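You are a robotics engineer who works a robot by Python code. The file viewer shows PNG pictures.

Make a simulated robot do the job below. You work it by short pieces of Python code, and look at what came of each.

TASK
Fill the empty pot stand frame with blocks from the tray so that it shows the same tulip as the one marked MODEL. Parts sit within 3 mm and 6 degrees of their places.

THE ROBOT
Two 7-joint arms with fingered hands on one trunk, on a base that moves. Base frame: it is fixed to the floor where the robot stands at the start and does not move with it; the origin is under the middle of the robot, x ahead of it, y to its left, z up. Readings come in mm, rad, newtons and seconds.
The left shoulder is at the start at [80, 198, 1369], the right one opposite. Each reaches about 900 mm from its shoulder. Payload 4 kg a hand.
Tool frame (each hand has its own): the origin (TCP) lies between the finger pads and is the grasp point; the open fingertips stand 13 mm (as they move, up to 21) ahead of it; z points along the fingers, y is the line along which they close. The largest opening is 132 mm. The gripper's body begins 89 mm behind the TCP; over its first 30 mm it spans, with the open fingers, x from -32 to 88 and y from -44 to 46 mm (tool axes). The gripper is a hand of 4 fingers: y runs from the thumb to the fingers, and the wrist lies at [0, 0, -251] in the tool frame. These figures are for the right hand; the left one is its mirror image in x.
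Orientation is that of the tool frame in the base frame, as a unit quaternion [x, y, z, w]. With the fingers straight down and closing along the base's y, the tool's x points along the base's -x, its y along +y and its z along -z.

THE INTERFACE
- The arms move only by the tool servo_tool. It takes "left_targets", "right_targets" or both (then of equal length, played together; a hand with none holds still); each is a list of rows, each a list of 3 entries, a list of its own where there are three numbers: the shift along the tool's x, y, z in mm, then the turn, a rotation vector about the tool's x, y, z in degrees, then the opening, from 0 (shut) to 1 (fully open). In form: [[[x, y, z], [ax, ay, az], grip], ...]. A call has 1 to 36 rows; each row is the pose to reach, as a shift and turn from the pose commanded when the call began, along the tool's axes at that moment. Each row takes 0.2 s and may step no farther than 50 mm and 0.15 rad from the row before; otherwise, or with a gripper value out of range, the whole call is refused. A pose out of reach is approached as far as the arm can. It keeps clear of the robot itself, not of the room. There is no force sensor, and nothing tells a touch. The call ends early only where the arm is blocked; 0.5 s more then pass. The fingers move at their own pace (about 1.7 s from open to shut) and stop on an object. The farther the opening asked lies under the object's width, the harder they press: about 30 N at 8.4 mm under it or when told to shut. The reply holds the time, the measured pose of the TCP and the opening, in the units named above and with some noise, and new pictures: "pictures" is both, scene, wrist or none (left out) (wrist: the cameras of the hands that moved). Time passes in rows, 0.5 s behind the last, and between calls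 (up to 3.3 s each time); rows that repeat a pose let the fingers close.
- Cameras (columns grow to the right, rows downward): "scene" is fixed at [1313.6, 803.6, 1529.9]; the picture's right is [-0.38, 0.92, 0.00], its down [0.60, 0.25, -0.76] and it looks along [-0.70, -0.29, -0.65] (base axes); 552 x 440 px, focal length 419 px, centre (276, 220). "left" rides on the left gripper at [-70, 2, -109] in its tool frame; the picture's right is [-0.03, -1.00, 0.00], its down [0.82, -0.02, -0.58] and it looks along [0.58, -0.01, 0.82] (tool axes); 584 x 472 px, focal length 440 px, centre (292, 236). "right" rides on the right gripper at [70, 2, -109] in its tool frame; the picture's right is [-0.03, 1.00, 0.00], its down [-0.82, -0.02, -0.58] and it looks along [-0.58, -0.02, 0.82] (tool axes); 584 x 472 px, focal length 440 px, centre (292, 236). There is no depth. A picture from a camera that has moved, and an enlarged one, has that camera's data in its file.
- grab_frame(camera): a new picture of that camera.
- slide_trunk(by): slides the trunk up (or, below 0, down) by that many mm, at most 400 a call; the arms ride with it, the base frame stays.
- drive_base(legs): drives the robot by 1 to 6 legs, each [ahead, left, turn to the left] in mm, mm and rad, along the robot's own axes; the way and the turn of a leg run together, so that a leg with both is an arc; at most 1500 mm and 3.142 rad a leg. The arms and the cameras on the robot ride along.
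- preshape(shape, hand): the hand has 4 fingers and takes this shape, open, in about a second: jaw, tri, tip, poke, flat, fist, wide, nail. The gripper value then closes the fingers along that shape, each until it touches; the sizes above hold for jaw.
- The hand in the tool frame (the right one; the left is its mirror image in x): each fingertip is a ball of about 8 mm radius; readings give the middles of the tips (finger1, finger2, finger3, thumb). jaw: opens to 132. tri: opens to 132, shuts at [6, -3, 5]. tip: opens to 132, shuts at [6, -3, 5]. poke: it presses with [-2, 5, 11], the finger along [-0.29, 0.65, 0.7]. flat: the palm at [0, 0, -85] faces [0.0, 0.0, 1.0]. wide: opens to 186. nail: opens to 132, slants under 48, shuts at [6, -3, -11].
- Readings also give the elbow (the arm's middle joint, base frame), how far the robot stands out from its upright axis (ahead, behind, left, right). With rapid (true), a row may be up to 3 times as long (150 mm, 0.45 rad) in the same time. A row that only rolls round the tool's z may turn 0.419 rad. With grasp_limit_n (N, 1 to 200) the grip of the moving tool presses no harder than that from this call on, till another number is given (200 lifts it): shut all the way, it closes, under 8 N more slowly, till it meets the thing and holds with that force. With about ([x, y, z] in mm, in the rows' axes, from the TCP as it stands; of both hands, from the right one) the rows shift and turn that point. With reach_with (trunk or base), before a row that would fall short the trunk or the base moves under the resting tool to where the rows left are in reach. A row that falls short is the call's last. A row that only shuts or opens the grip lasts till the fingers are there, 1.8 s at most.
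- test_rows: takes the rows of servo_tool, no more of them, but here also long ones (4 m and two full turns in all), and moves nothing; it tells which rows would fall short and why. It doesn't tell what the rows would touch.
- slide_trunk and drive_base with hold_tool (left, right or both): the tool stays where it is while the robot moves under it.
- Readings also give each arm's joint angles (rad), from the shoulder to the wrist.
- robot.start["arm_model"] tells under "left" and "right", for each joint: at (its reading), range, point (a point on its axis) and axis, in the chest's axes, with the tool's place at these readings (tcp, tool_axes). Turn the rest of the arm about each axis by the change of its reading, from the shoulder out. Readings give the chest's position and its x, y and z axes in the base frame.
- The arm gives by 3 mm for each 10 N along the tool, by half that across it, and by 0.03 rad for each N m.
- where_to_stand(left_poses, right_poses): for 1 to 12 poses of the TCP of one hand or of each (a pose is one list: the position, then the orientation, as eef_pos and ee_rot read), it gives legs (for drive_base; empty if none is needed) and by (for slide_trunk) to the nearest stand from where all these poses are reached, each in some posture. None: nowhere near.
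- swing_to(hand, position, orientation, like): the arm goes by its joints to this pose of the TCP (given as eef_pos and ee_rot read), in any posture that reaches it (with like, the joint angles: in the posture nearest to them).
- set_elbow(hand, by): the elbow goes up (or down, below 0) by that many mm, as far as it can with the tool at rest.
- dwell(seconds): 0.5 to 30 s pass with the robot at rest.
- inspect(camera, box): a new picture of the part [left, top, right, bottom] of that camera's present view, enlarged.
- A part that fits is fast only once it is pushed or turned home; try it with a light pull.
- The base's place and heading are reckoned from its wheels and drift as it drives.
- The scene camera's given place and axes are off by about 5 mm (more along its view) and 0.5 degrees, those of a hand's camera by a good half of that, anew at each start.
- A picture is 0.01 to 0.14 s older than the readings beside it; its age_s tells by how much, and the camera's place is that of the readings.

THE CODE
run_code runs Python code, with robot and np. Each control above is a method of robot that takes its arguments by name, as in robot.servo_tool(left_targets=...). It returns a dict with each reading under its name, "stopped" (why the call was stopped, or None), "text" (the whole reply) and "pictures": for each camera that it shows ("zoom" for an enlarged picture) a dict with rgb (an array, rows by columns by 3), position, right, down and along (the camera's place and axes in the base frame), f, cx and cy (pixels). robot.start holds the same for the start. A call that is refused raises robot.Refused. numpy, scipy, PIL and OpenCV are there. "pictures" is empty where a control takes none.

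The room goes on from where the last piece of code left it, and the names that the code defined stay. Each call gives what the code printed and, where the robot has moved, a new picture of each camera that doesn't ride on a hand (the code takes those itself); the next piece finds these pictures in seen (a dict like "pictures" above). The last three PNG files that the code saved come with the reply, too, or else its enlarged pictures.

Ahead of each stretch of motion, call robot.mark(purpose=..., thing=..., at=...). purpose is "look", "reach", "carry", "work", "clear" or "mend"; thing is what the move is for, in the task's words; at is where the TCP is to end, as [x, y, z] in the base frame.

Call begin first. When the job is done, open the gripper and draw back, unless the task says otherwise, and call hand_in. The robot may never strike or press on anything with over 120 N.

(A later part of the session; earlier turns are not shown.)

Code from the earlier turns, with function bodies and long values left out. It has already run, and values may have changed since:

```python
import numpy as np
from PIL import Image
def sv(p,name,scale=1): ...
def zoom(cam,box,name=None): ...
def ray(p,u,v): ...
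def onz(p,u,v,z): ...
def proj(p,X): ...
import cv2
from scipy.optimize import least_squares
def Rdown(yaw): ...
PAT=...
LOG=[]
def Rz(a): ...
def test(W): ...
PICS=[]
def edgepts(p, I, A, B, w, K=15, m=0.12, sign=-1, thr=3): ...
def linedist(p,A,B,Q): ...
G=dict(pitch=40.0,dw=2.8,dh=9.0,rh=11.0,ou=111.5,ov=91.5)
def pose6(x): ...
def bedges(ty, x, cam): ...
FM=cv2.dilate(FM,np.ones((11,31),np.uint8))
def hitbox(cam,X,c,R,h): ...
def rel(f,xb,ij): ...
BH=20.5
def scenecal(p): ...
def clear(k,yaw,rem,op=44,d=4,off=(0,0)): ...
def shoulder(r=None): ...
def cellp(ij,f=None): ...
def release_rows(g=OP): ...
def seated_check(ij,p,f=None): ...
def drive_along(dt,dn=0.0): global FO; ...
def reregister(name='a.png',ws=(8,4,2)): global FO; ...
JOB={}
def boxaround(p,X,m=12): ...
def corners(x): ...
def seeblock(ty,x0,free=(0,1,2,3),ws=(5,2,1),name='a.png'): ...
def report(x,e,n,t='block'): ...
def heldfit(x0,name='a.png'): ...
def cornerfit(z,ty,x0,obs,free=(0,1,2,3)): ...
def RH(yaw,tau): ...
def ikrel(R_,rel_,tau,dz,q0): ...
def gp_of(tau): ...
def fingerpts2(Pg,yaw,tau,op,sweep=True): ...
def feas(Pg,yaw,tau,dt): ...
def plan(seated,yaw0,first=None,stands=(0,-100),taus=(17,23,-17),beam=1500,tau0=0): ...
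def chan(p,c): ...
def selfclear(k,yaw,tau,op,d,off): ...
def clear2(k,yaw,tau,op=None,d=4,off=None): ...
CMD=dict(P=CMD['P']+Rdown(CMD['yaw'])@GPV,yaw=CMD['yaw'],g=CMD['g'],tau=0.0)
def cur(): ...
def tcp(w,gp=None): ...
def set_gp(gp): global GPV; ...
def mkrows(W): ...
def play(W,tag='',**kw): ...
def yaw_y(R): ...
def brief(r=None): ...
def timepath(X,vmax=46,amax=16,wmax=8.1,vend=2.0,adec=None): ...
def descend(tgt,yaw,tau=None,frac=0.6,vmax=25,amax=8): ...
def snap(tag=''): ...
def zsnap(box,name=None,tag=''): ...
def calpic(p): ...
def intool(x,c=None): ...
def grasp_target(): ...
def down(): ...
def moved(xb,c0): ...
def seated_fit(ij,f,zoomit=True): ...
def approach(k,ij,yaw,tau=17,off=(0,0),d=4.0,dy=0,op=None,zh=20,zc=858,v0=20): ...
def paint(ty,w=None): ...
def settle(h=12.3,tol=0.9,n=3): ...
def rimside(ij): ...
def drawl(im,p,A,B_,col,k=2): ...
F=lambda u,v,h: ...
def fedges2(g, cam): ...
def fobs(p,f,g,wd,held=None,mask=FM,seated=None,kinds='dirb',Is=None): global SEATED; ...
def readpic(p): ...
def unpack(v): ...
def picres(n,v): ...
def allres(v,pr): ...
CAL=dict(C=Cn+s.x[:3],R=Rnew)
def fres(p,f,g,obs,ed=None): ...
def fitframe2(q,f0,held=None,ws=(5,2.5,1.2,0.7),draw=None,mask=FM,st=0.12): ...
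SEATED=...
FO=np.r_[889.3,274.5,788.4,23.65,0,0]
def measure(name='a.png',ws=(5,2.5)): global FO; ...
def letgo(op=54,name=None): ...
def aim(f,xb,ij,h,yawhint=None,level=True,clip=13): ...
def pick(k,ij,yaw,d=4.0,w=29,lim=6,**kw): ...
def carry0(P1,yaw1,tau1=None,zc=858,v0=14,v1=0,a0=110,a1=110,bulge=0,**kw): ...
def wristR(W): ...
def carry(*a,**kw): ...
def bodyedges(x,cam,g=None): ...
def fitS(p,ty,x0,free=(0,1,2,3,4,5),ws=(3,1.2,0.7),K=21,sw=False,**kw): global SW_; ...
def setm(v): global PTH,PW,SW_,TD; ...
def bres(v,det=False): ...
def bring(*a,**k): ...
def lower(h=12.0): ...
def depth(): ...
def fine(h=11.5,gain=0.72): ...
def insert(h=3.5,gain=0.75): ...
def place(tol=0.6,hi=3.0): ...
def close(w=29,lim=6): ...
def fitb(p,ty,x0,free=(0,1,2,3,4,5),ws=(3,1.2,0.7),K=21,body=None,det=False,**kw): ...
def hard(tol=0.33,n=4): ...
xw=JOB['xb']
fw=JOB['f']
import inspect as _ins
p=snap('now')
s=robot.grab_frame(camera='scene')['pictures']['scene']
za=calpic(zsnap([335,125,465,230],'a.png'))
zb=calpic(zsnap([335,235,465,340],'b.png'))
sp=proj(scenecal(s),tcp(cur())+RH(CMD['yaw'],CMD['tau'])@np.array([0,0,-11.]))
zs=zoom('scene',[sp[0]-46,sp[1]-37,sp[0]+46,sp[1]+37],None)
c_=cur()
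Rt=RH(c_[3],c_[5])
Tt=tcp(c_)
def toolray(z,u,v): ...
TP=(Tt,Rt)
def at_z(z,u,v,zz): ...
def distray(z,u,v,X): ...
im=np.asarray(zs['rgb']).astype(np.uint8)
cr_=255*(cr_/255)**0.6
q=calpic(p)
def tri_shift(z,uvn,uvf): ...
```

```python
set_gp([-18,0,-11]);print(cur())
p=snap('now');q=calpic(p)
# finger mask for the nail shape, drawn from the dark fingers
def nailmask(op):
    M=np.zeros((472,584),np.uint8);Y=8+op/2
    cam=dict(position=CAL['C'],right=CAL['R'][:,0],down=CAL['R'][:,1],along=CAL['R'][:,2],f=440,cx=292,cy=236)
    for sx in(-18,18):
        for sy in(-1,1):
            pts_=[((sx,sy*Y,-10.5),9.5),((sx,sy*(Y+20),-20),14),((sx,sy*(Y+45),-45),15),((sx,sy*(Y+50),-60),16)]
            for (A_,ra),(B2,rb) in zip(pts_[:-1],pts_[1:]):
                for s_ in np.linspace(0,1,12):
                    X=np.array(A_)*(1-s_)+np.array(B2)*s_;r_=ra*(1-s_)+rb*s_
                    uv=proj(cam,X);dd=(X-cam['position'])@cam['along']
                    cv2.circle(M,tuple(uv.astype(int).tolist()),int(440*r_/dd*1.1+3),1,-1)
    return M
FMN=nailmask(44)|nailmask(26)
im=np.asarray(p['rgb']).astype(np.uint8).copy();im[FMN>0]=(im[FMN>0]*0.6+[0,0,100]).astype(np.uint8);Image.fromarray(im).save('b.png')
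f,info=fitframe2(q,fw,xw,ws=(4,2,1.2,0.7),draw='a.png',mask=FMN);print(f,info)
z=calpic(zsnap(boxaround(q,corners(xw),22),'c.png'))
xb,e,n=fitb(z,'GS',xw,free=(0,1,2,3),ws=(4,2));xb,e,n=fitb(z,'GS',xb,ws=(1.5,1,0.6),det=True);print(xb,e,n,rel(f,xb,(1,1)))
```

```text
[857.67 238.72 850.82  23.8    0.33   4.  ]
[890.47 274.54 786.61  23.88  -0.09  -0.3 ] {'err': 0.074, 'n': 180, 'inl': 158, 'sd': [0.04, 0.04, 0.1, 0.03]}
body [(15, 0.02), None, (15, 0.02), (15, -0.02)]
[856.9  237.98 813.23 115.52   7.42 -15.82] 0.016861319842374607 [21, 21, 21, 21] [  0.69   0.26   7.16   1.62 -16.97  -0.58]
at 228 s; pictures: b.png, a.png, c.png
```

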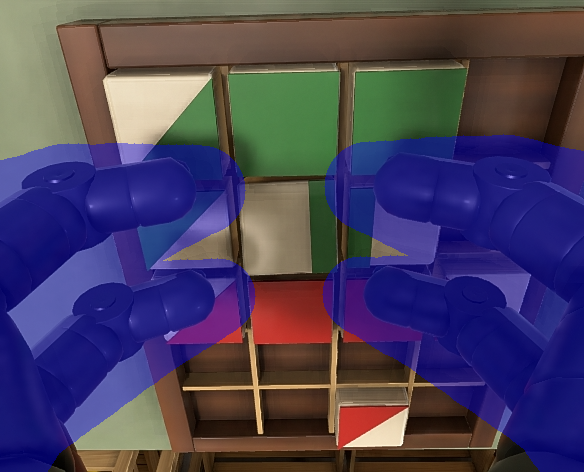

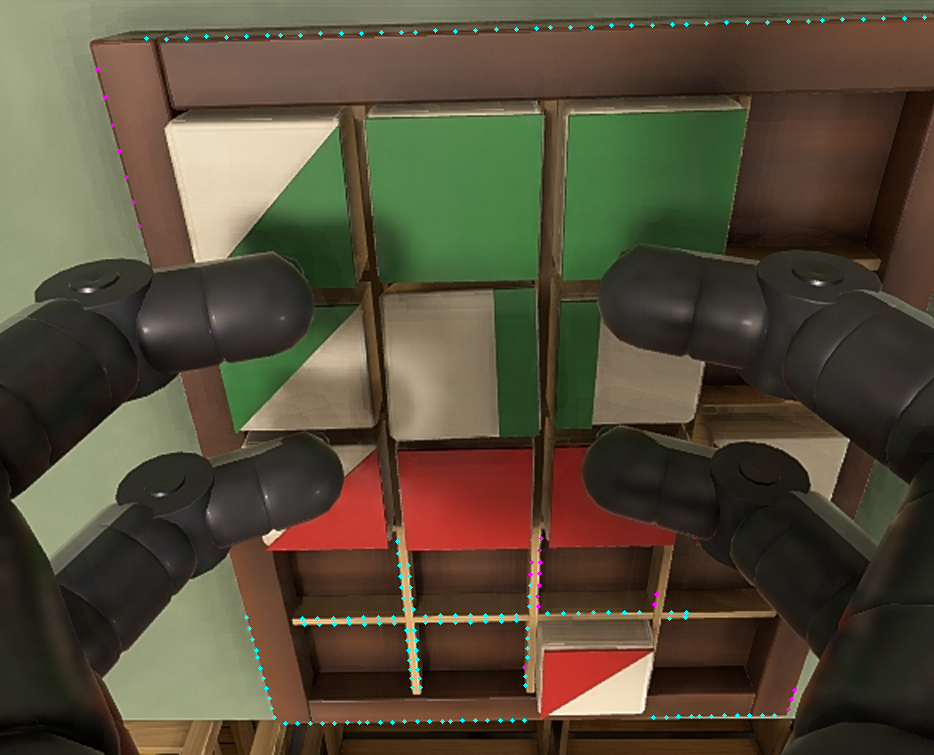

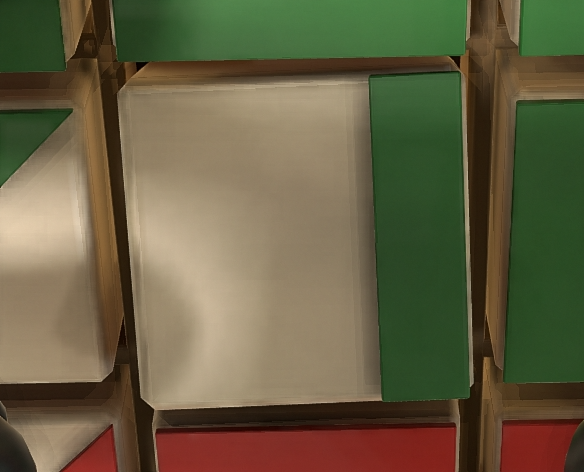

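```python
for ij in [(0,1),(4,2),(2,1),(0,2)]:
    x0=np.r_[fw[:3]+pose6(fw)@np.array([(ij[0]-2)*40,(ij[1]-1.5)*40,BH]),fw[3]+PAT[ij][1],0,0]
    z=calpic(zsnap(boxaround(q,corners(x0),15),None))
    x_,e,n=fitb(z,PAT[ij][0],x0,free=(0,1,2,3),ws=(3,1.5,1,0.6),body=False);x2,e2,n2=fitb(z,PAT[ij][0],x_,ws=(1,0.6),body=False)
    print(ij,x_,round(e,3),n,rel(fw,x_,ij),'|',x2,round(e2,3))
f,info=fitframe2(q,fw,xw,ws=(2,1.2,0.7),draw='a.png',mask=FMN,st=0.5);print(f,info)
```

```text
(0, 1) [823.48 223.07 809.14  23.69   0.     0.  ] 0.009 [21, 21, 21, 21] [-0.13 -0.72  0.19 -0.3  -0.02 -0.14] | [823.47 223.07 809.2   23.68  -0.09   0.14] 0.005
(4, 2) [957.29 326.51 806.06 204.04   0.     0.  ] 0.011 [21, 21, 21] [ 4.18 -0.62 -2.73  0.05 -0.02 -0.14] | [956.83 326.25 806.4  204.1   -0.18   0.17] 0.008
(2, 1) [897.16 255.88 809.01  23.91   0.     0.  ] 0.007 [21, 0, 21, 21] [ 0.53 -0.71  0.09 -0.08 -0.02 -0.14] | [897.45 256.   809.02  23.88  -0.42   1.  ] 0.014
(0, 2) [807.58 259.61 809.07  24.17   0.     0.  ] 0.01 [19, 21, 21, 5] [ 0.2  -0.87  0.22  0.17 -0.02 -0.14] | [807.56 259.57 809.2   24.19  -0.33   0.21] 0.008
[890.47 274.55 786.58  23.87  -0.09  -0.33] {'err': 0.071, 'n': 180, 'inl': 158, 'sd': [0.04, 0.04, 0.1, 0.03]}
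at 228 s; pictures: a.png
```

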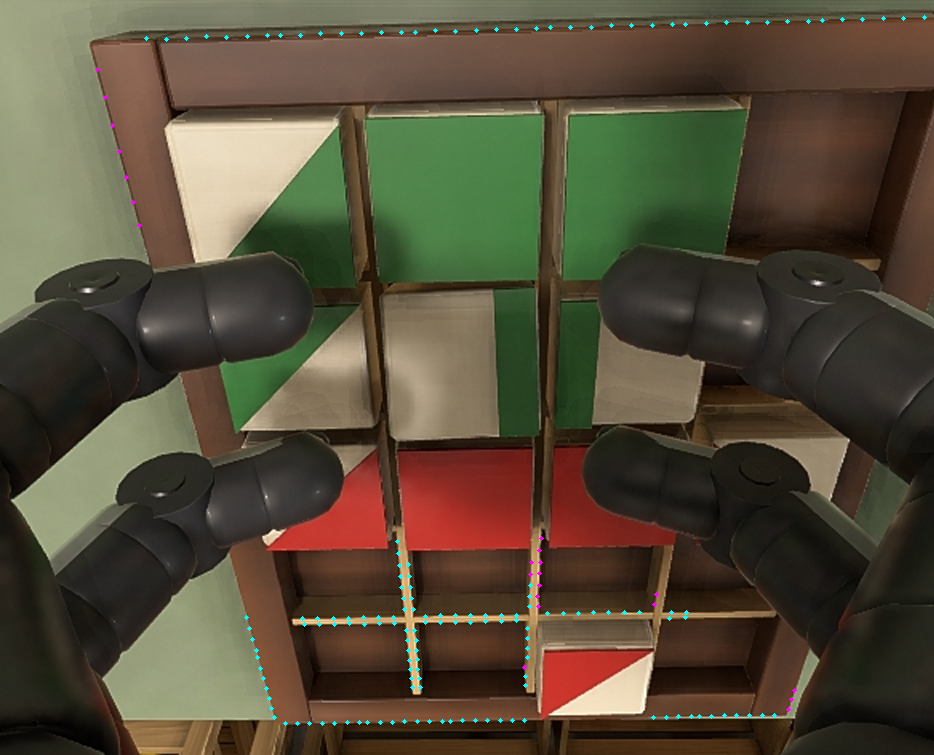

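```python
xw=xb.copy()
P=np.r_[xw[:2]+Rz(24)[:2,0]*0.8,819.6]
W=descend(P,25.4,4.0,frac=0.45,vmax=12,amax=5);print(W[:,2],test(W).split('\n')[0])
robot.mark(purpose='mend',thing='green stripe block that lies tilted in the frame',at=tcp(W[-1]).tolist())
r=play(W,'naildown');brief()
p=snap('nd');q=calpic(p);sv(p,'a.png',1.6)
z=calpic(zsnap(boxaround(q,corners(xw),30),'b.png'))
xb,e,n=fitb(z,'GS',xw,free=(0,1,2,3),ws=(3,1.5));xb,e,n=fitb(z,'GS',xb,ws=(1.5,1,0.6),det=True);report(xb,e,n)
sp=proj(scenecal(s),cur()[:3])
zs=zoom('scene',[sp[0]-46,sp[1]-37,sp[0]+46,sp[1]+37],None);sv(zs,'c.png',2)
```

```text
[846.77 838.35 828.52 822.6  819.6 ] every row is in reach
t 229.6 pinch [857.42 243.11 817.23] read-cmd [-0.22  4.81 -2.37] yaw 25.42 (25.40) tau 3.95 roll 0.19 w 43.8
  q [1.719, 0.522, 0.51, 0.777, 2.215, 2.361, -0.073] elbow z 1025.2 chest z 1224.5 tips [[18.3, 29.9, -10.7], [-18.8, 29.9, -11.2], [-17.6, -30.0, -10.1], [18.2, -30.4, -11.1]]
body [(15, 0.01), None, (15, 0.03), (11, -0.01)]
block [858.72 237.05 813.74 115.59   7.53 -15.54] err 0.027 [20, 21, 21, 21] in tool [-0.45 -1.6   5.86  0.19]
at 230 s; pictures: scene, a.png, b.png, c.png
```

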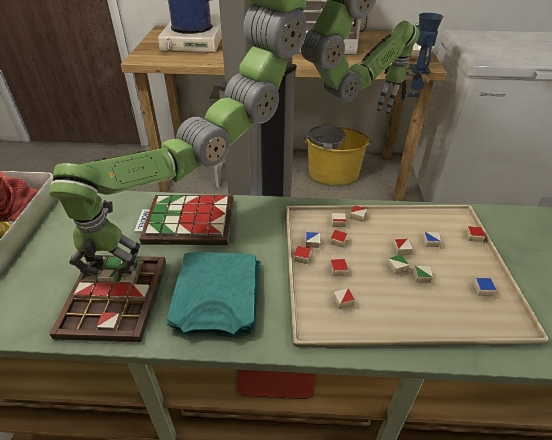

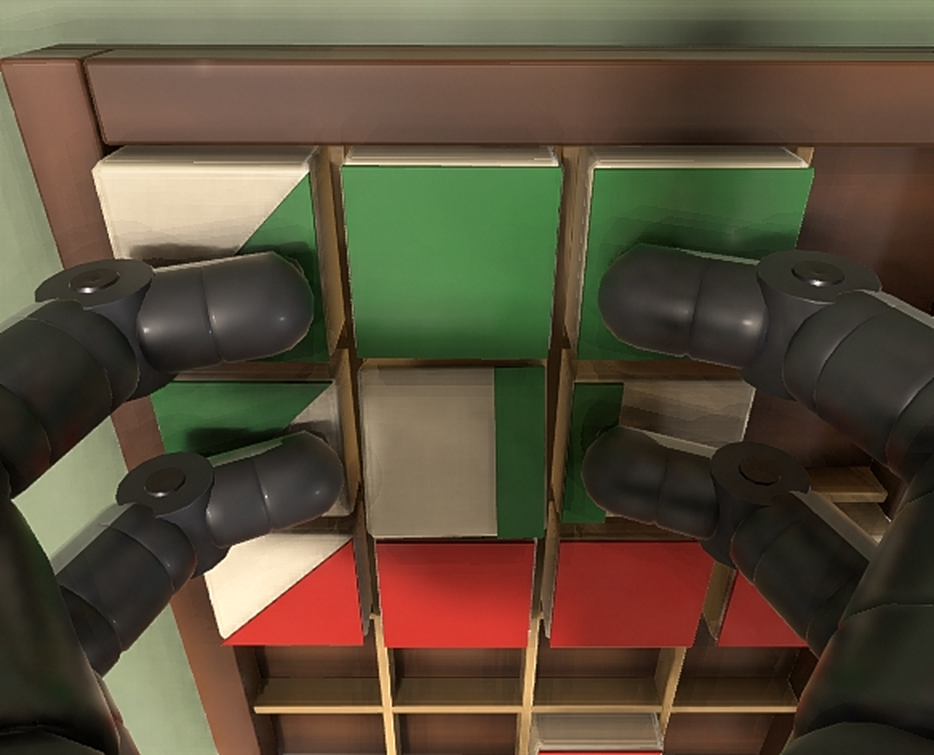

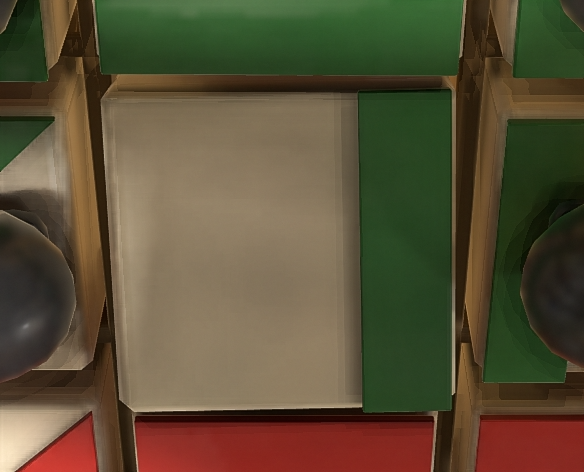

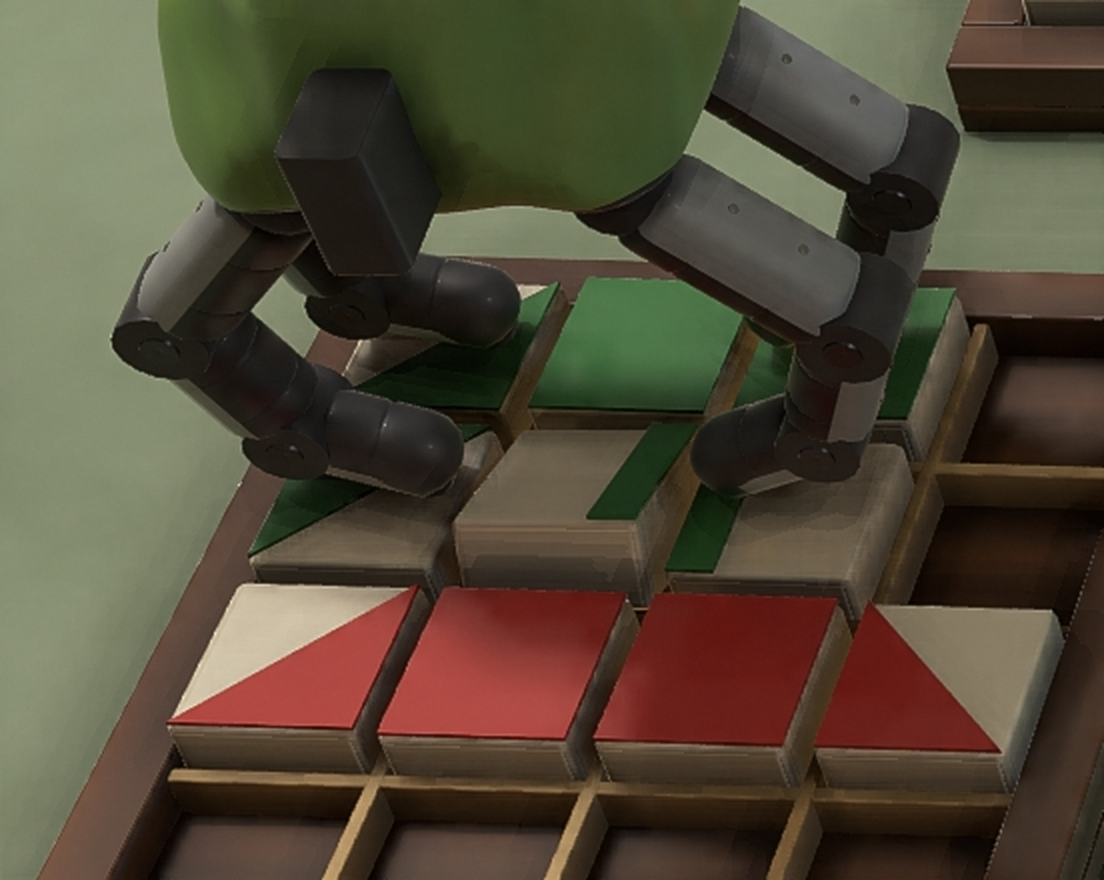

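```python
for t_,r_ in LOG[-6:]:
    print(t_,r_['right_eef_pos'],r_['right_joint angles'])
c0=cur();b=c0.copy();b[:3]+=Rdown(c0[3])@np.array([0,-1.2,0.7]);c1=b.copy();c1[4]=20/132
r=play([c0+0.6*(b-c0),b,b,c1],'nailclose',grasp_limit_n=5);brief()
JOB['x']=xb
x=heldfit(xb,'a.png');sv(PICS[-1],'b.png')
zs=zoom('scene',[sp[0]-46,sp[1]-37,sp[0]+46,sp[1]+37],None);sv(zs,'c.png',2)
```

```text
fine [866.8, 229.6, 829.2] [1.621, 0.284, 0.853, 0.693, 2.215, 2.018, -1.344]
letgo [867.3, 229.7, 829.2] [1.621, 0.284, 0.853, 0.693, 2.215, 2.016, -1.342]
up [866.5, 229.5, 858.6] [1.621, 0.283, 0.923, 0.684, 2.168, 2.1, -1.403]
nail [866.5, 229.6, 858.4] [1.621, 0.284, 0.922, 0.684, 2.168, 2.1, -1.403]
turn [841.3, 234.9, 839.8] [1.717, 0.525, 0.597, 0.738, 2.128, 2.473, -0.129]
naildown [840.5, 235.1, 807.5] [1.719, 0.522, 0.51, 0.777, 2.215, 2.361, -0.073]
t 235.3 pinch [856.21 241.01 818.21] read-cmd [-1.93  3.8  -0.69] yaw 25.20 (25.40) tau 3.71 roll 0.24 w 28.4
  q [1.723, 0.527, 0.504, 0.775, 2.218, 2.354, -0.07] elbow z 1023.9 chest z 1224.6 tips [[18.0, 19.6, -12.9], [-17.9, 22.8, -10.9], [-17.8, -23.1, -11.0], [17.6, -19.0, -12.8]]
held [858.94 237.61 813.12 115.4    7.45 -15.66] err 0.016 [21, 21, 21, 14] in tool [-0.89  0.02  5.78  0.  ]
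at 239 s; pictures: scene, a.png, b.png, c.png
```

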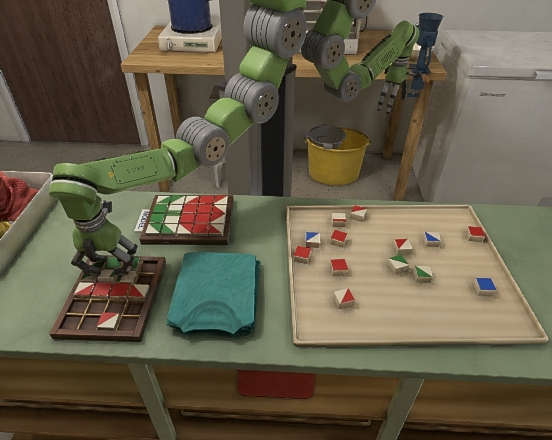

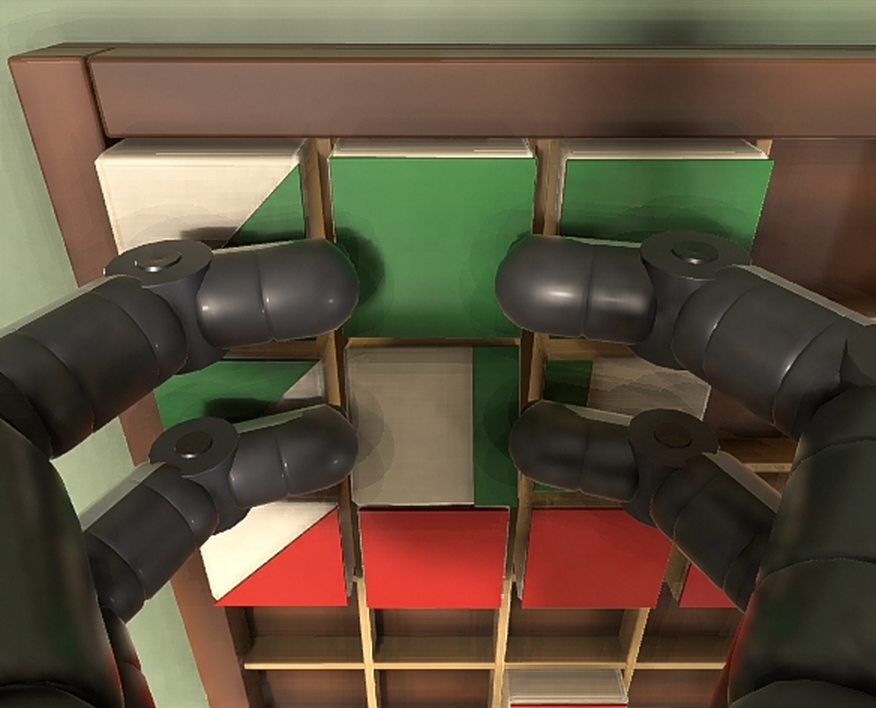

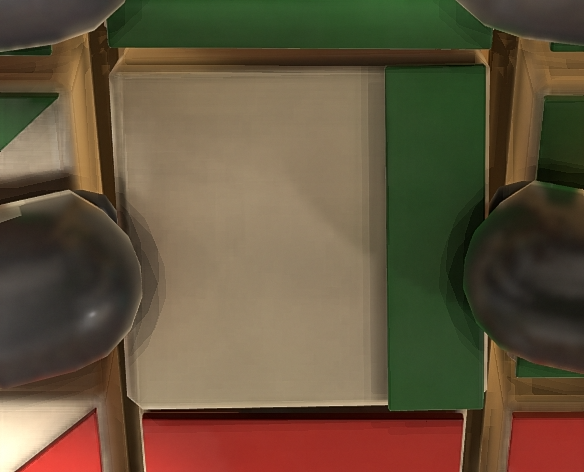

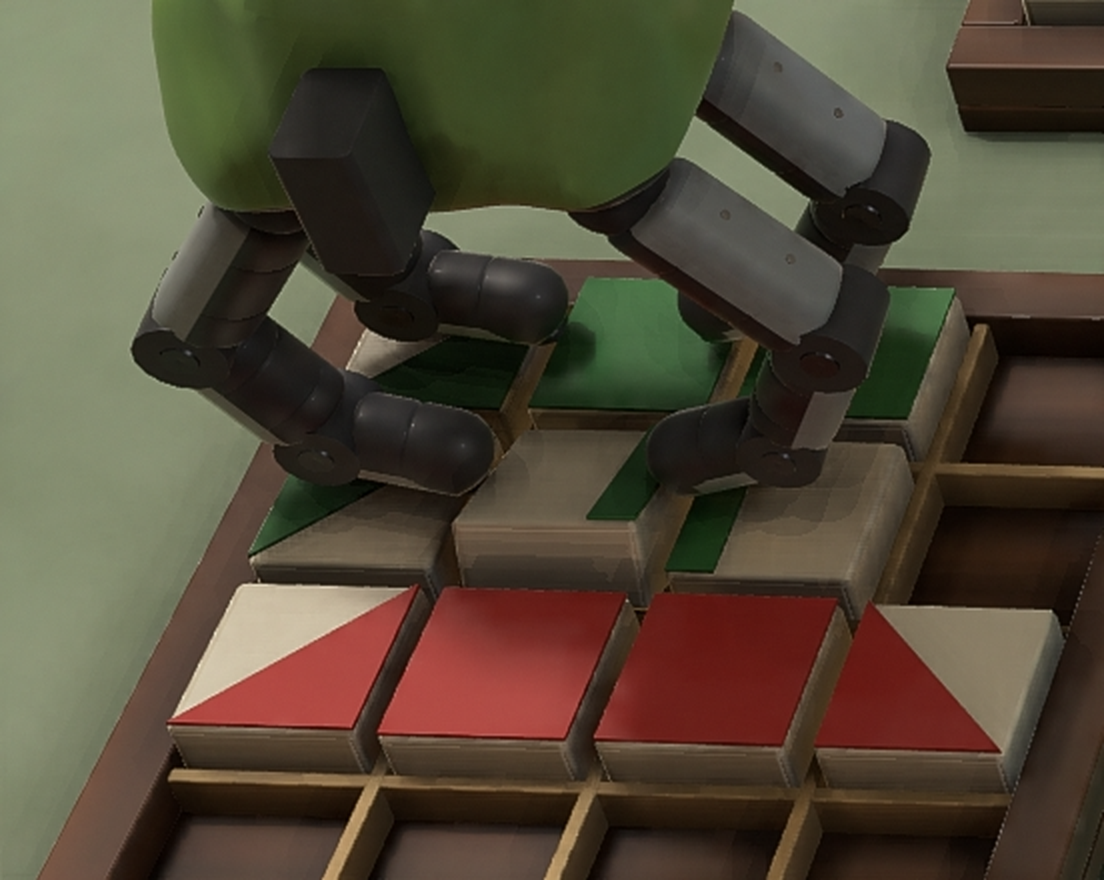

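```python
c0=cur();b=c0.copy();b[2]+=4.5
r=play([c0+0.35*(b-c0),c0+0.8*(b-c0),b],'naillift');brief()
x=heldfit(moved(JOB['xb'],JOB['c']),'a.png');sv(PICS[-1],'b.png')
zs=zoom('scene',[sp[0]-46,sp[1]-37,sp[0]+46,sp[1]+37],None);sv(zs,'c.png',2)
```

```text
t 241.4 pinch [857.24 241.25 821.74] read-cmd [-0.91  4.04 -1.66] yaw 25.31 (25.40) tau 3.93 roll 0.29 w 28.3
  q [1.721, 0.525, 0.513, 0.771, 2.208, 2.368, -0.08] elbow z 1024.8 chest z 1224.5 tips [[18.0, 19.6, -12.9], [-17.9, 22.8, -10.9], [-17.8, -23.1, -11.0], [17.6, -19.0, -12.8]]
held [858.97 237.49 817.11 115.34   6.3  -13.78] err 0.017 [21, 21, 21, 14] in tool [-0.86 -0.11  6.29 -0.06]
at 245 s; pictures: scene, a.png, b.png, c.png
```

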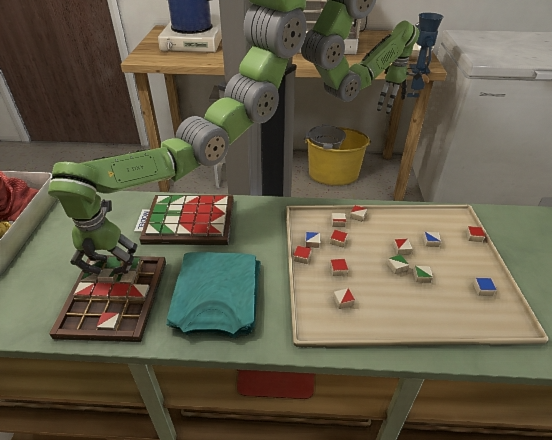

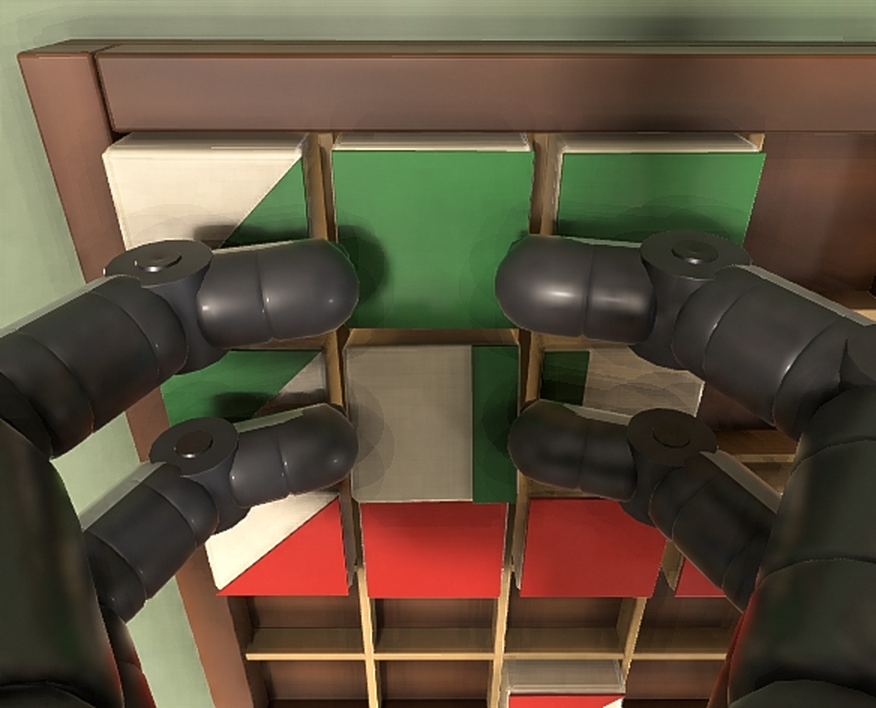

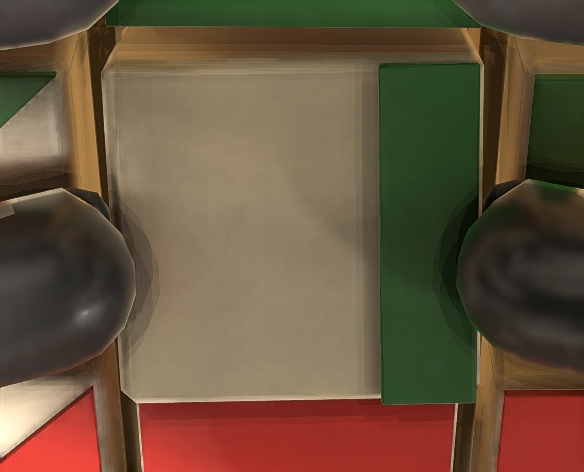

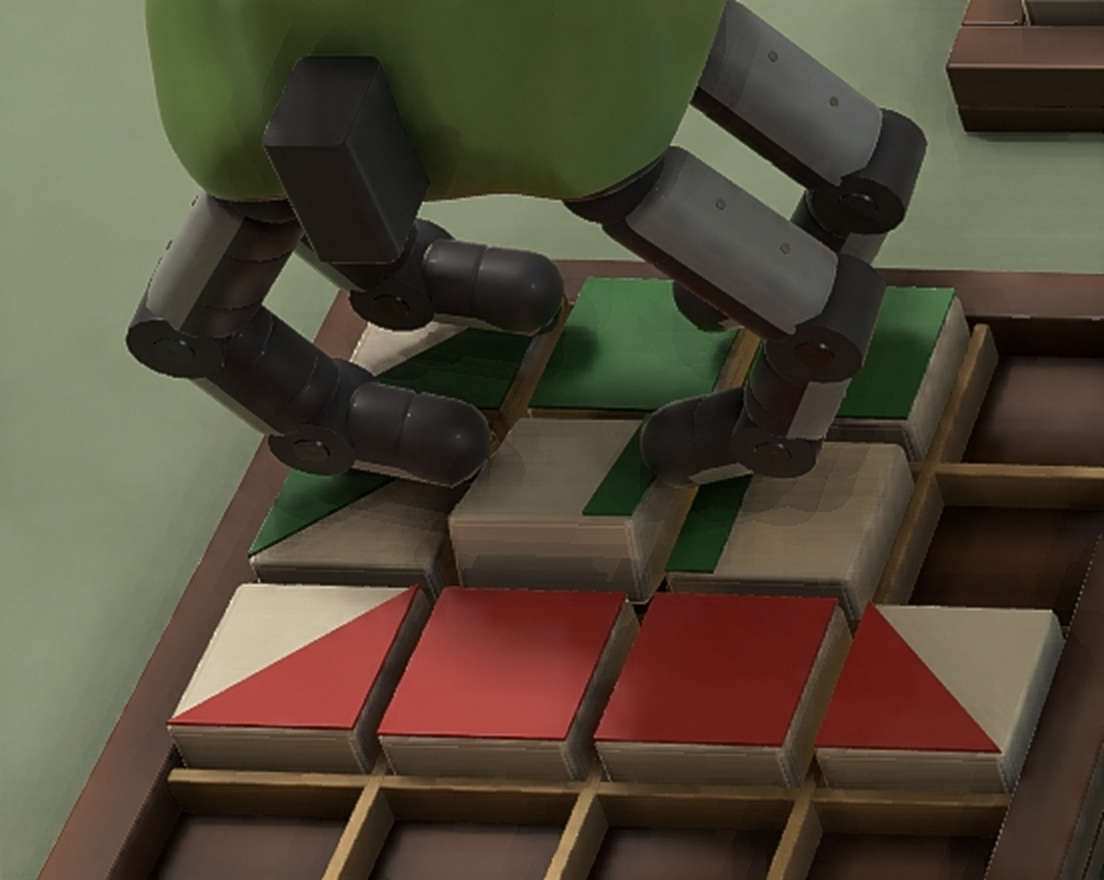

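```python
FMT=FM.copy();FMN=nailmask(30)|nailmask(22);FM[:]=FMN
def nbfit(q,f,cells,show=True):
    o=[]
    for ij in cells:
        x0=np.r_[f[:3]+pose6(f)@np.array([(ij[0]-2)*40,(ij[1]-1.5)*40,BH]),f[3]+PAT[ij][1],0,0]
        uv=proj(q,corners(x0))
        if uv.min()<0 or uv[:,0].max()>584 or uv[:,1].max()>472: continue
        z=calpic(zsnap(boxaround(q,corners(x0),15),None))
        try: x_,e,n=fitb(z,PAT[ij][0],x0,free=(0,1,2,3),ws=(3,1.5,1,0.6),body=False)
        except Exception as ex: continue
        r_=rel(f,x_,ij);o.append((ij,r_[:4],e,n))
        if show: print(ij,r_[:4],round(e,3),n)
    return o
q=calpic(PICS[-2])
f,info=fitframe2(q,FO,JOB['xb'],ws=(5,2.5,1.2,0.7),draw='a.png');print(f,info,rel(f,JOB['xb'],(1,1)))
o=nbfit(q,f,[(0,0),(0,1),(0,2),(2,1),(2,2),(2,0),(2,3),(1,2),(1,0)])
```

```text
[892.65 274.22 788.57  23.88  -0.33   0.41] {'err': 0.057, 'n': 146, 'inl': 114, 'sd': [0.05, 0.04, 0.08, 0.04]} [ -0.38   0.09   8.34   1.43 -15.46  -0.31]
(0, 0) [-3.14  0.87  4.71 -0.32] 0.008 [9, 10, 1]
(0, 1) [-2.66 -0.08  0.43 -0.2 ] 0.014 [9, 21, 10, 21]
(0, 2) [-3.56 -2.23  4.62  0.21] 0.019 [10, 21, 0, 2]
(2, 1) [-0.7   0.16  1.07  0.09] 0.009 [21, 9, 21, 0]
(2, 2) [-2.16  0.08  1.03 -0.03] 0.012 [14, 0, 21, 21]
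(2, 0) [-1.39  0.29 -0.27  0.12] 0.009 [21, 21, 21]
(2, 3) [ 3423.87  1472.33 -2664.74    -0.04] 0.013 [21, 0, 20]
(1, 2) [-12.97  -4.76  17.47  -0.05] 0.01 [19, 7, 19, 1]
(1, 0) [-1.99 -0.08 -0.12 -0.  ] 0.017 [8, 10, 6]
at 255 s; pictures: a.png
```

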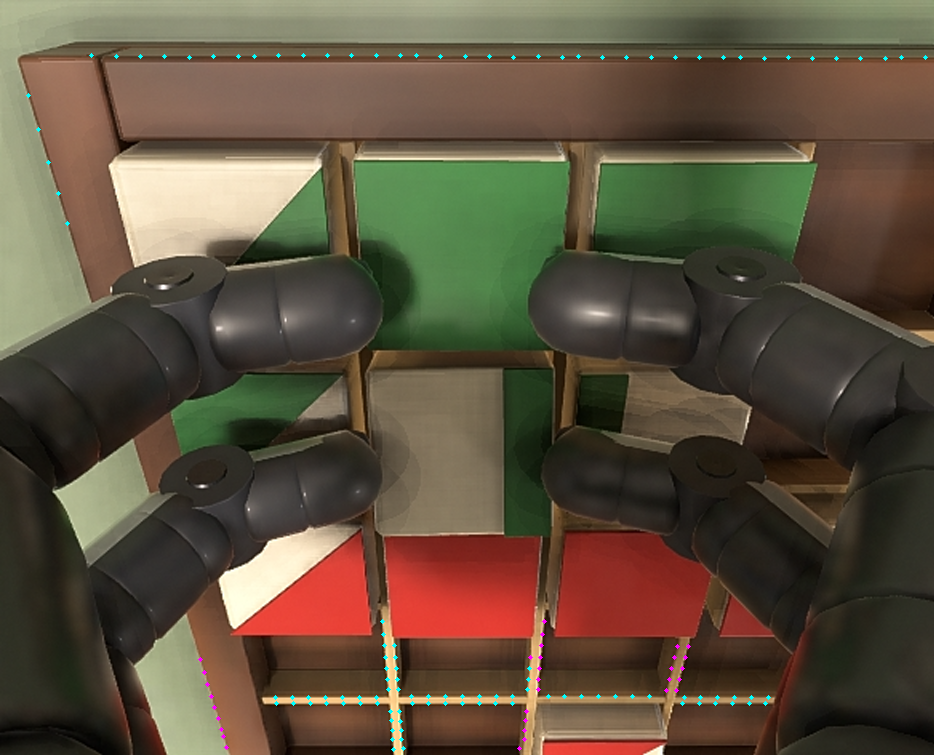

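```python
def seatpose(f,ij,o=(0,0,0)):
    R=pose6(f);Rb=R@Rz(PAT[ij][1]+o[2])
    return np.r_[f[:3]+R@np.array([(ij[0]-2)*40+o[0],(ij[1]-1.5)*40+o[1],BH]),np.degrees(np.arctan2(Rb[1,0],Rb[0,0])),f[4:]]
def masked(p,Q,mask):
    q0=np.clip(((Q-[p['cx'],p['cy']])/p['f']*440.3+[292,236]).astype(int),0,[583,471]);return mask[q0[:,1],q0[:,0]]==0
def fitseat(qs,f0,held=None,ws=(3,1.5,0.8),mask=None,draw=None,so=0.3,st=0.15,cells=None):
    mask=FM if mask is None else mask
    cells=sorted(SEATED) if cells is None else cells;f=np.r_[f0[:4],0,0];O=np.zeros((len(cells),3))
    Is=[{c:chan(q,c) for c in 'GR'} for q in qs]
    for wd in ws:
        obs=[]
        for iq,q in enumerate(qs):
            cam=np.array(q['position']);H_,W_=q['rgb'].shape[:2]
            for ic,ij in enumerate(cells):
                ty=PAT[ij][0]
                for k,(A,B_) in enumerate(bedges(ty,seatpose(f,ij,O[ic]),cam)):
                    uv=proj(q,np.array([A,B_]))
                    if uv[:,0].max()<0 or uv[:,0].min()>W_ or uv[:,1].max()<0 or uv[:,1].min()>H_: continue
                    Q=edgepts(q,Is[iq][ty[0]],A,B_,wd,K=9,thr=3,m=0.08)
                    if not len(Q): continue
                    ok=masked(q,Q,mask)&(Q[:,0]>5)&(Q[:,0]<W_-5)&(Q[:,1]>5)&(Q[:,1]<H_-5)
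                    if held is not None:
                        X=np.array([onz(q,*u,A[2]) for u in Q]);X=A+np.outer((X-A)@(B_-A)/((B_-A)@(B_-A)),B_-A)
                        Rb=pose6(held);ok&=~hitbox(cam,X,held[:3]-Rb[:,2]*BH/2,Rb,np.array([18.9,18.9,BH/2+1]))
                    if ok.sum()>=2: obs.append((iq,ic,k,Q[ok],q['f']/np.linalg.norm(cam-A)))
        fr=4 if wd>2 else 6
        def res(v):
            ff=np.r_[v[:fr],np.zeros(6-fr)];oo=v[fr:].reshape(-1,3) if wd<=2 else O;E={};r_=[]
            for iq,ic,k,Q,sc in obs:
                if (iq,ic) not in E: E[iq,ic]=bedges(PAT[cells[ic]][0],seatpose(ff,cells[ic],oo[ic]),np.array(qs[iq]['position']))
                r_.append(linedist(qs[iq],*E[iq,ic][k],Q)/sc/0.12)
            r_=np.concatenate(r_);c_=1.2 if wd<=2 else 6
            return np.r_[np.sign(r_)*c_*np.sqrt(np.log1p((r_/c_)**2)),ff[4:]/st,(oo/[so,so,0.4]).ravel()]
        s_=least_squares(res,np.r_[f[:fr],O.ravel() if wd<=2 else []]);f=np.r_[s_.x[:fr],np.zeros(6-fr)]
        if wd<=2: O=s_.x[fr:].reshape(-1,3)
    n=sum(len(o[3]) for o in obs);rr=s_.fun[:n]
    if draw:
        q=qs[0];im=cv2.resize(np.asarray(q['rgb']).astype(np.uint8),None,fx=1.6,fy=1.6,interpolation=cv2.INTER_CUBIC);i0=0
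        for o in obs:
            for u in o[3]:
                if o[0]==0: cv2.circle(im,tuple((u*1.6).astype(int).tolist()),2,(0,255,255) if abs(rr[i0])<1.5 else (255,0,255),-1)
                i0+=1
        Image.fromarray(im).save(draw)
    return f,dict(err=round(float(np.median(np.abs(rr))*.12),3),n=n,inl=int((np.abs(rr)<1.5).sum())),{ij:O[i].round(2).tolist() for i,ij in enumerate(cells) if any(o[1]==i for o in obs)}
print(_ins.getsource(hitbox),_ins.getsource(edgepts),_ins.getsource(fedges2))
p=snap('m');q=calpic(p)
f,info,offs=fitseat([q],np.r_[890.5,273.8,788.8,23.9],JOB['xb'],draw='a.png');print(f,info,offs,rel(f,JOB['xb'],(1,1)))
def overlay(z,f,name,k=2,ij=None):
    im=cv2.resize(np.asarray(z['rgb']).astype(np.uint8),None,fx=k,fy=k,interpolation=cv2.INTER_CUBIC);R=pose6(f);h=G['dw']/2
    for a in (-60,-20,20,60):
        for s_ in(-h,h):
            for b in np.arange(-78,78,6): drawl(im,z,f[:3]+R@[a+s_,b,9],f[:3]+R@[a+s_,b+2,9],(0,255,255),k)
    for b in (-40,0,40):
        for s_ in(-h,h):
            for a in np.arange(-98,98,6): drawl(im,z,f[:3]+R@[a,b+s_,9],f[:3]+R@[a+2,b+s_,9],(0,255,255),k)
    Image.fromarray(im).save(name)
z=calpic(zsnap([190,70,400,240]));overlay(z,f,'b.png')
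```

```text
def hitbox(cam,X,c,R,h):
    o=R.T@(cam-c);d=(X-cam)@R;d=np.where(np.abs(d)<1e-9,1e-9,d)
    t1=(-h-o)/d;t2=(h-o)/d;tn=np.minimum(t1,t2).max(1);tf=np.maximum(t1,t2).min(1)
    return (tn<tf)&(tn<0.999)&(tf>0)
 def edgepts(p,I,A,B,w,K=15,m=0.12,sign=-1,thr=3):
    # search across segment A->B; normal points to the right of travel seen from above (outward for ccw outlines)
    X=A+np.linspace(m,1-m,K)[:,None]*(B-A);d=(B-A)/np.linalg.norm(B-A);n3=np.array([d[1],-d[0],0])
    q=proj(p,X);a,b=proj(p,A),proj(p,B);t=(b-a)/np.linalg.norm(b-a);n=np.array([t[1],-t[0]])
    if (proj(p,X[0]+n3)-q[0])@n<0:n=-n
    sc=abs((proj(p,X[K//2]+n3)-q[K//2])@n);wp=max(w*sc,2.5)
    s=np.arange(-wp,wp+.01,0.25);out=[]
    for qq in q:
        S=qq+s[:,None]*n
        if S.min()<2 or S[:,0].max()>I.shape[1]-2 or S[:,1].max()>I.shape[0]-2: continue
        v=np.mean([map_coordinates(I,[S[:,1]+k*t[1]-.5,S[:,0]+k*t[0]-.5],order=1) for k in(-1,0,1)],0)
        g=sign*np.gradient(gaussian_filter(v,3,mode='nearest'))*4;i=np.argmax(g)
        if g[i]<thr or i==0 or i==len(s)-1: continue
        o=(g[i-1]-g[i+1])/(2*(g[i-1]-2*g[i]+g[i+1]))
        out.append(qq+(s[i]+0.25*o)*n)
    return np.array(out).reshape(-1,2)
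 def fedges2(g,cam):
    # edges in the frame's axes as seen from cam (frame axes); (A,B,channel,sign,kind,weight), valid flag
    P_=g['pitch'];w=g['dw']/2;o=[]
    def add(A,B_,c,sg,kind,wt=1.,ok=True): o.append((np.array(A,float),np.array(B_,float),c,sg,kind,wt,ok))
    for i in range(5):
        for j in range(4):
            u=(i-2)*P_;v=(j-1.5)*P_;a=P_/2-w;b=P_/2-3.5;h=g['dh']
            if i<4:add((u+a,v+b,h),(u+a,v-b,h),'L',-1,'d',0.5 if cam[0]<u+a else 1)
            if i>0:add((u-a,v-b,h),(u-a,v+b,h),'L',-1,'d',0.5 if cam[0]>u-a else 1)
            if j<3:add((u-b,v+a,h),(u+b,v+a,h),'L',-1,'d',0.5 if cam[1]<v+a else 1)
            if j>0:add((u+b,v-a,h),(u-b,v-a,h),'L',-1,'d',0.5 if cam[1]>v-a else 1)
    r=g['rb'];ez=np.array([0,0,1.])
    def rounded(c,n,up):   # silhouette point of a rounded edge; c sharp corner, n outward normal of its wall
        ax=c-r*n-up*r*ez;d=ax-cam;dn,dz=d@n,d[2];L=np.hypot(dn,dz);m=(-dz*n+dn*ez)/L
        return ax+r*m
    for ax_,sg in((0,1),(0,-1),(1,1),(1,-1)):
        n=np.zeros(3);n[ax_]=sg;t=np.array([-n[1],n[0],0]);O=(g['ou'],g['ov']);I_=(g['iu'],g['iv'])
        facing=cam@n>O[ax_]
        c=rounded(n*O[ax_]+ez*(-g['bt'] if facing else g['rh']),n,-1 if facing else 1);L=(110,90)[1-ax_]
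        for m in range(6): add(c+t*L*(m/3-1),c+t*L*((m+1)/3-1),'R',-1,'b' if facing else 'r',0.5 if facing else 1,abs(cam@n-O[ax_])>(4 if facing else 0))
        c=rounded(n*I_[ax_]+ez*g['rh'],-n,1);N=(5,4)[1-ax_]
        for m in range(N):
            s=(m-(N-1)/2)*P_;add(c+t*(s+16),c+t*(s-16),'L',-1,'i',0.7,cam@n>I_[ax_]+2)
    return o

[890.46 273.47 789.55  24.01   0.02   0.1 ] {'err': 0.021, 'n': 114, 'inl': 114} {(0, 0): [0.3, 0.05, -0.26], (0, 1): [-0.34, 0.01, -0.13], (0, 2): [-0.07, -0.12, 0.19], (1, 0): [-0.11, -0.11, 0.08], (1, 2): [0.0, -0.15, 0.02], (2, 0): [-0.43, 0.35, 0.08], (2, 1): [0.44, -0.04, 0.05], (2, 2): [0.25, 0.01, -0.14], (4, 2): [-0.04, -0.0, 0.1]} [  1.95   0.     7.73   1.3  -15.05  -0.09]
at 259 s; pictures: a.png, b.png
```

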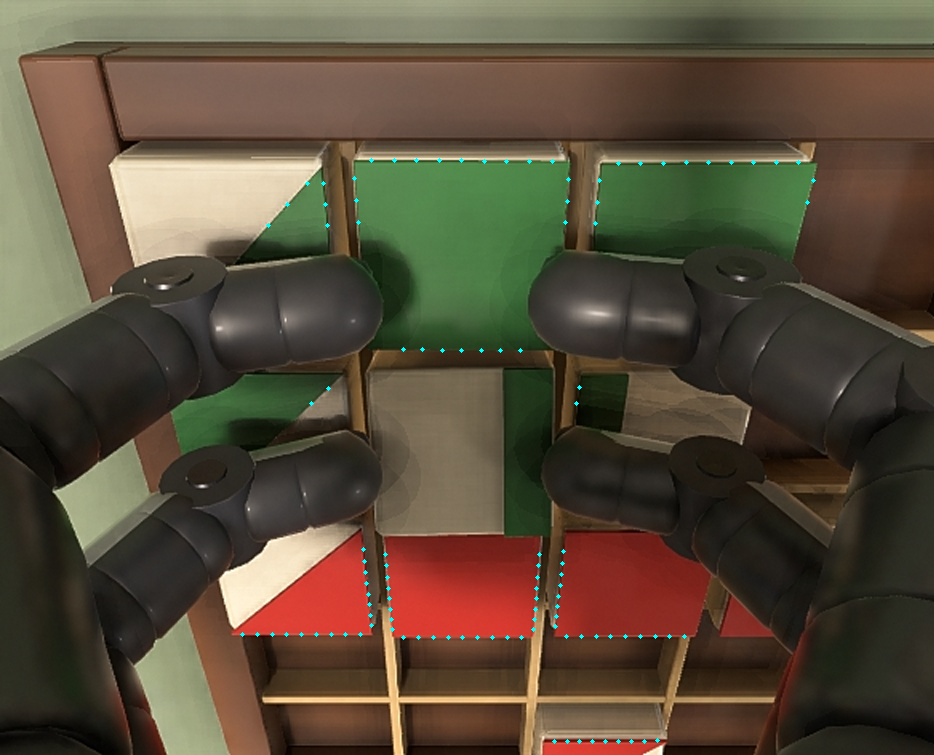

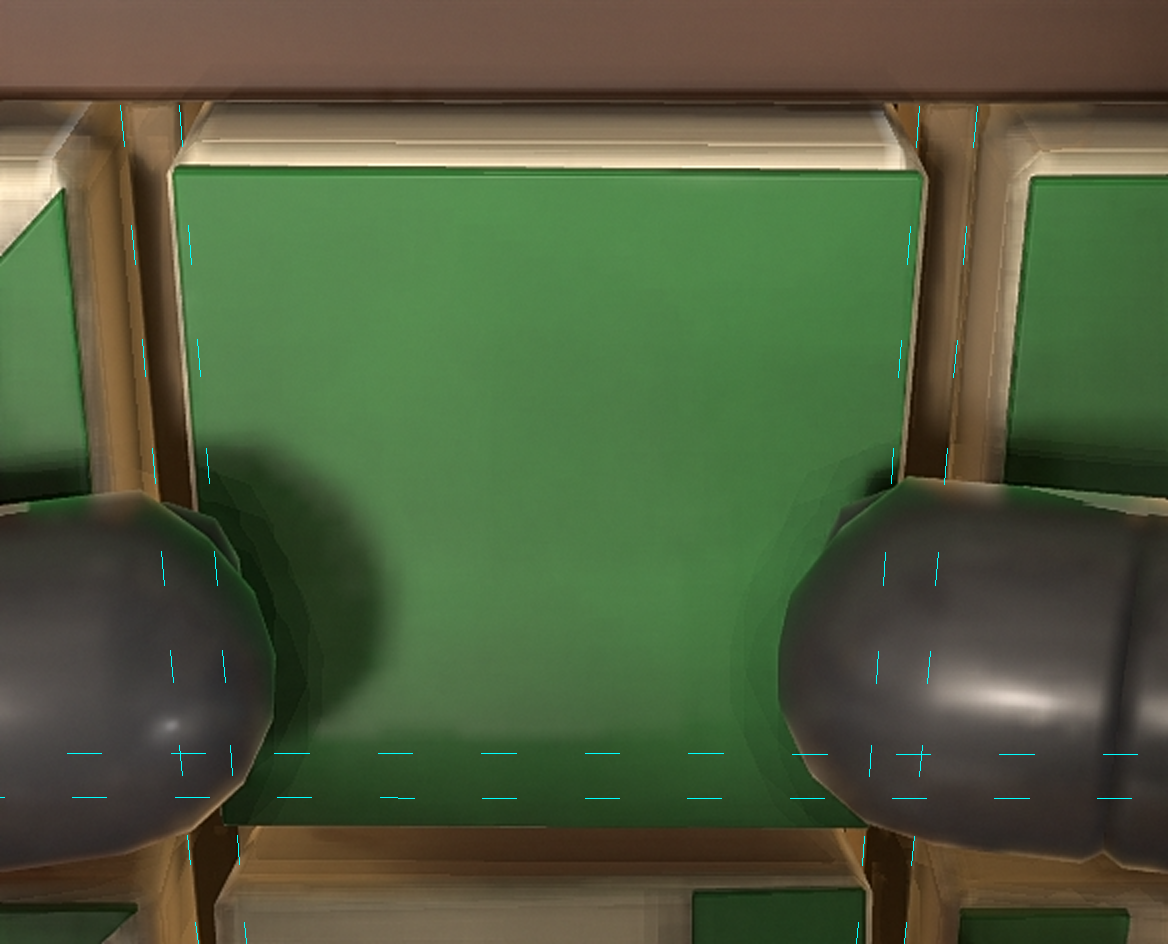

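```python
def measure(name='a.png',ws=(5,2.5),chk=False):
    global FO
    ij=JOB['ij'];xb0=moved(JOB['xb'],JOB['c'])
    p=snap('place');q=calpic(p);zq=calpic(zsnap(boxaround(q,corners(xb0),22),None,'place zoom'))
    xb,e,n=fitb(zq,JOB['ty'],xb0,free=(0,1,2,3),ws=(4,2));xb,e,n=fitb(zq,JOB['ty'],xb,ws=(1.5,1,0.6))
    f,info,offs=fitseat([q],FO,xb,ws=(ws[0],2.1,1.5,0.8),draw=name)
    er=rel(f,xb,ij)
    print('held in tool',intool(xb),'err %.3f'%e,n,'frame',f,info,len(offs));print('REL',er)
    if chk:
        f2,info2=fitframe2(q,f,xb,ws=(1.2,0.7),draw='b.png');print('by frame edges',rel(f2,xb,ij),f2,info2)
    JOB.update(xb=xb,c=cur(),f=f,er=er,q=q,offs=offs)
    assert info['inl']>0.8*info['n'] and info['n']>25 and e<0.035 and min(n)>=6
    FO=np.r_[0.5*FO[:4]+0.5*f[:4],0,0]
FO=np.r_[f[:4],0,0];JOB['f']=f
P,yaw,tau=aim(f,JOB['xb'],(1,1),11.0,clip=16);c0=cur();b=np.r_[P,yaw,c0[4],tau];print(b-c0)
W=[]
for s_ in (0.12,0.4,0.7,0.92,1): 
    m=c0+s_*(b-c0);m[2]=c0[2]+min(1,s_*1.4)*(b[2]-c0[2]);W.append(m)
print(test(W).split('\n')[0])
r=play(W,'level');brief();measure(chk=True)
```

```text
[ 4.55  2.19  3.99 -1.3   0.   15.05]
every row is in reach
t 262.8 pinch [862.4  243.91 825.36] read-cmd [-0.29  4.51 -2.03] yaw 24.12 (24.10) tau 18.95 roll 0.04 w 28.3
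  q [1.646, 0.885, 0.283, 0.438, 2.042, 2.375, -0.01] elbow z 1087.3 chest z 1224.6 tips [[18.0, 19.6, -12.9], [-17.9, 22.8, -10.9], [-17.8, -23.1, -11.0], [17.6, -19.0, -12.8]]
held in tool [ 0.73 -0.12  6.57 -0.01] err 0.012 [21, 21, 21, 13] frame [889.53 272.99 789.24  23.85   0.02   0.09] {'err': 0.023, 'n': 117, 'inl': 117} 7
REL [ 1.28 -0.03 11.05  0.24 -0.51  0.19]
by frame edges [ 1.28 -0.11 11.09  0.25 -0.42  0.2 ] [889.52 273.07 789.27  23.83   0.07   0.01] {'err': 0.02, 'n': 80, 'inl': 80, 'sd': [0.02, 0.02, 0.08, 0.02]}
at 264 s; pictures: scene, a.png, b.png
```

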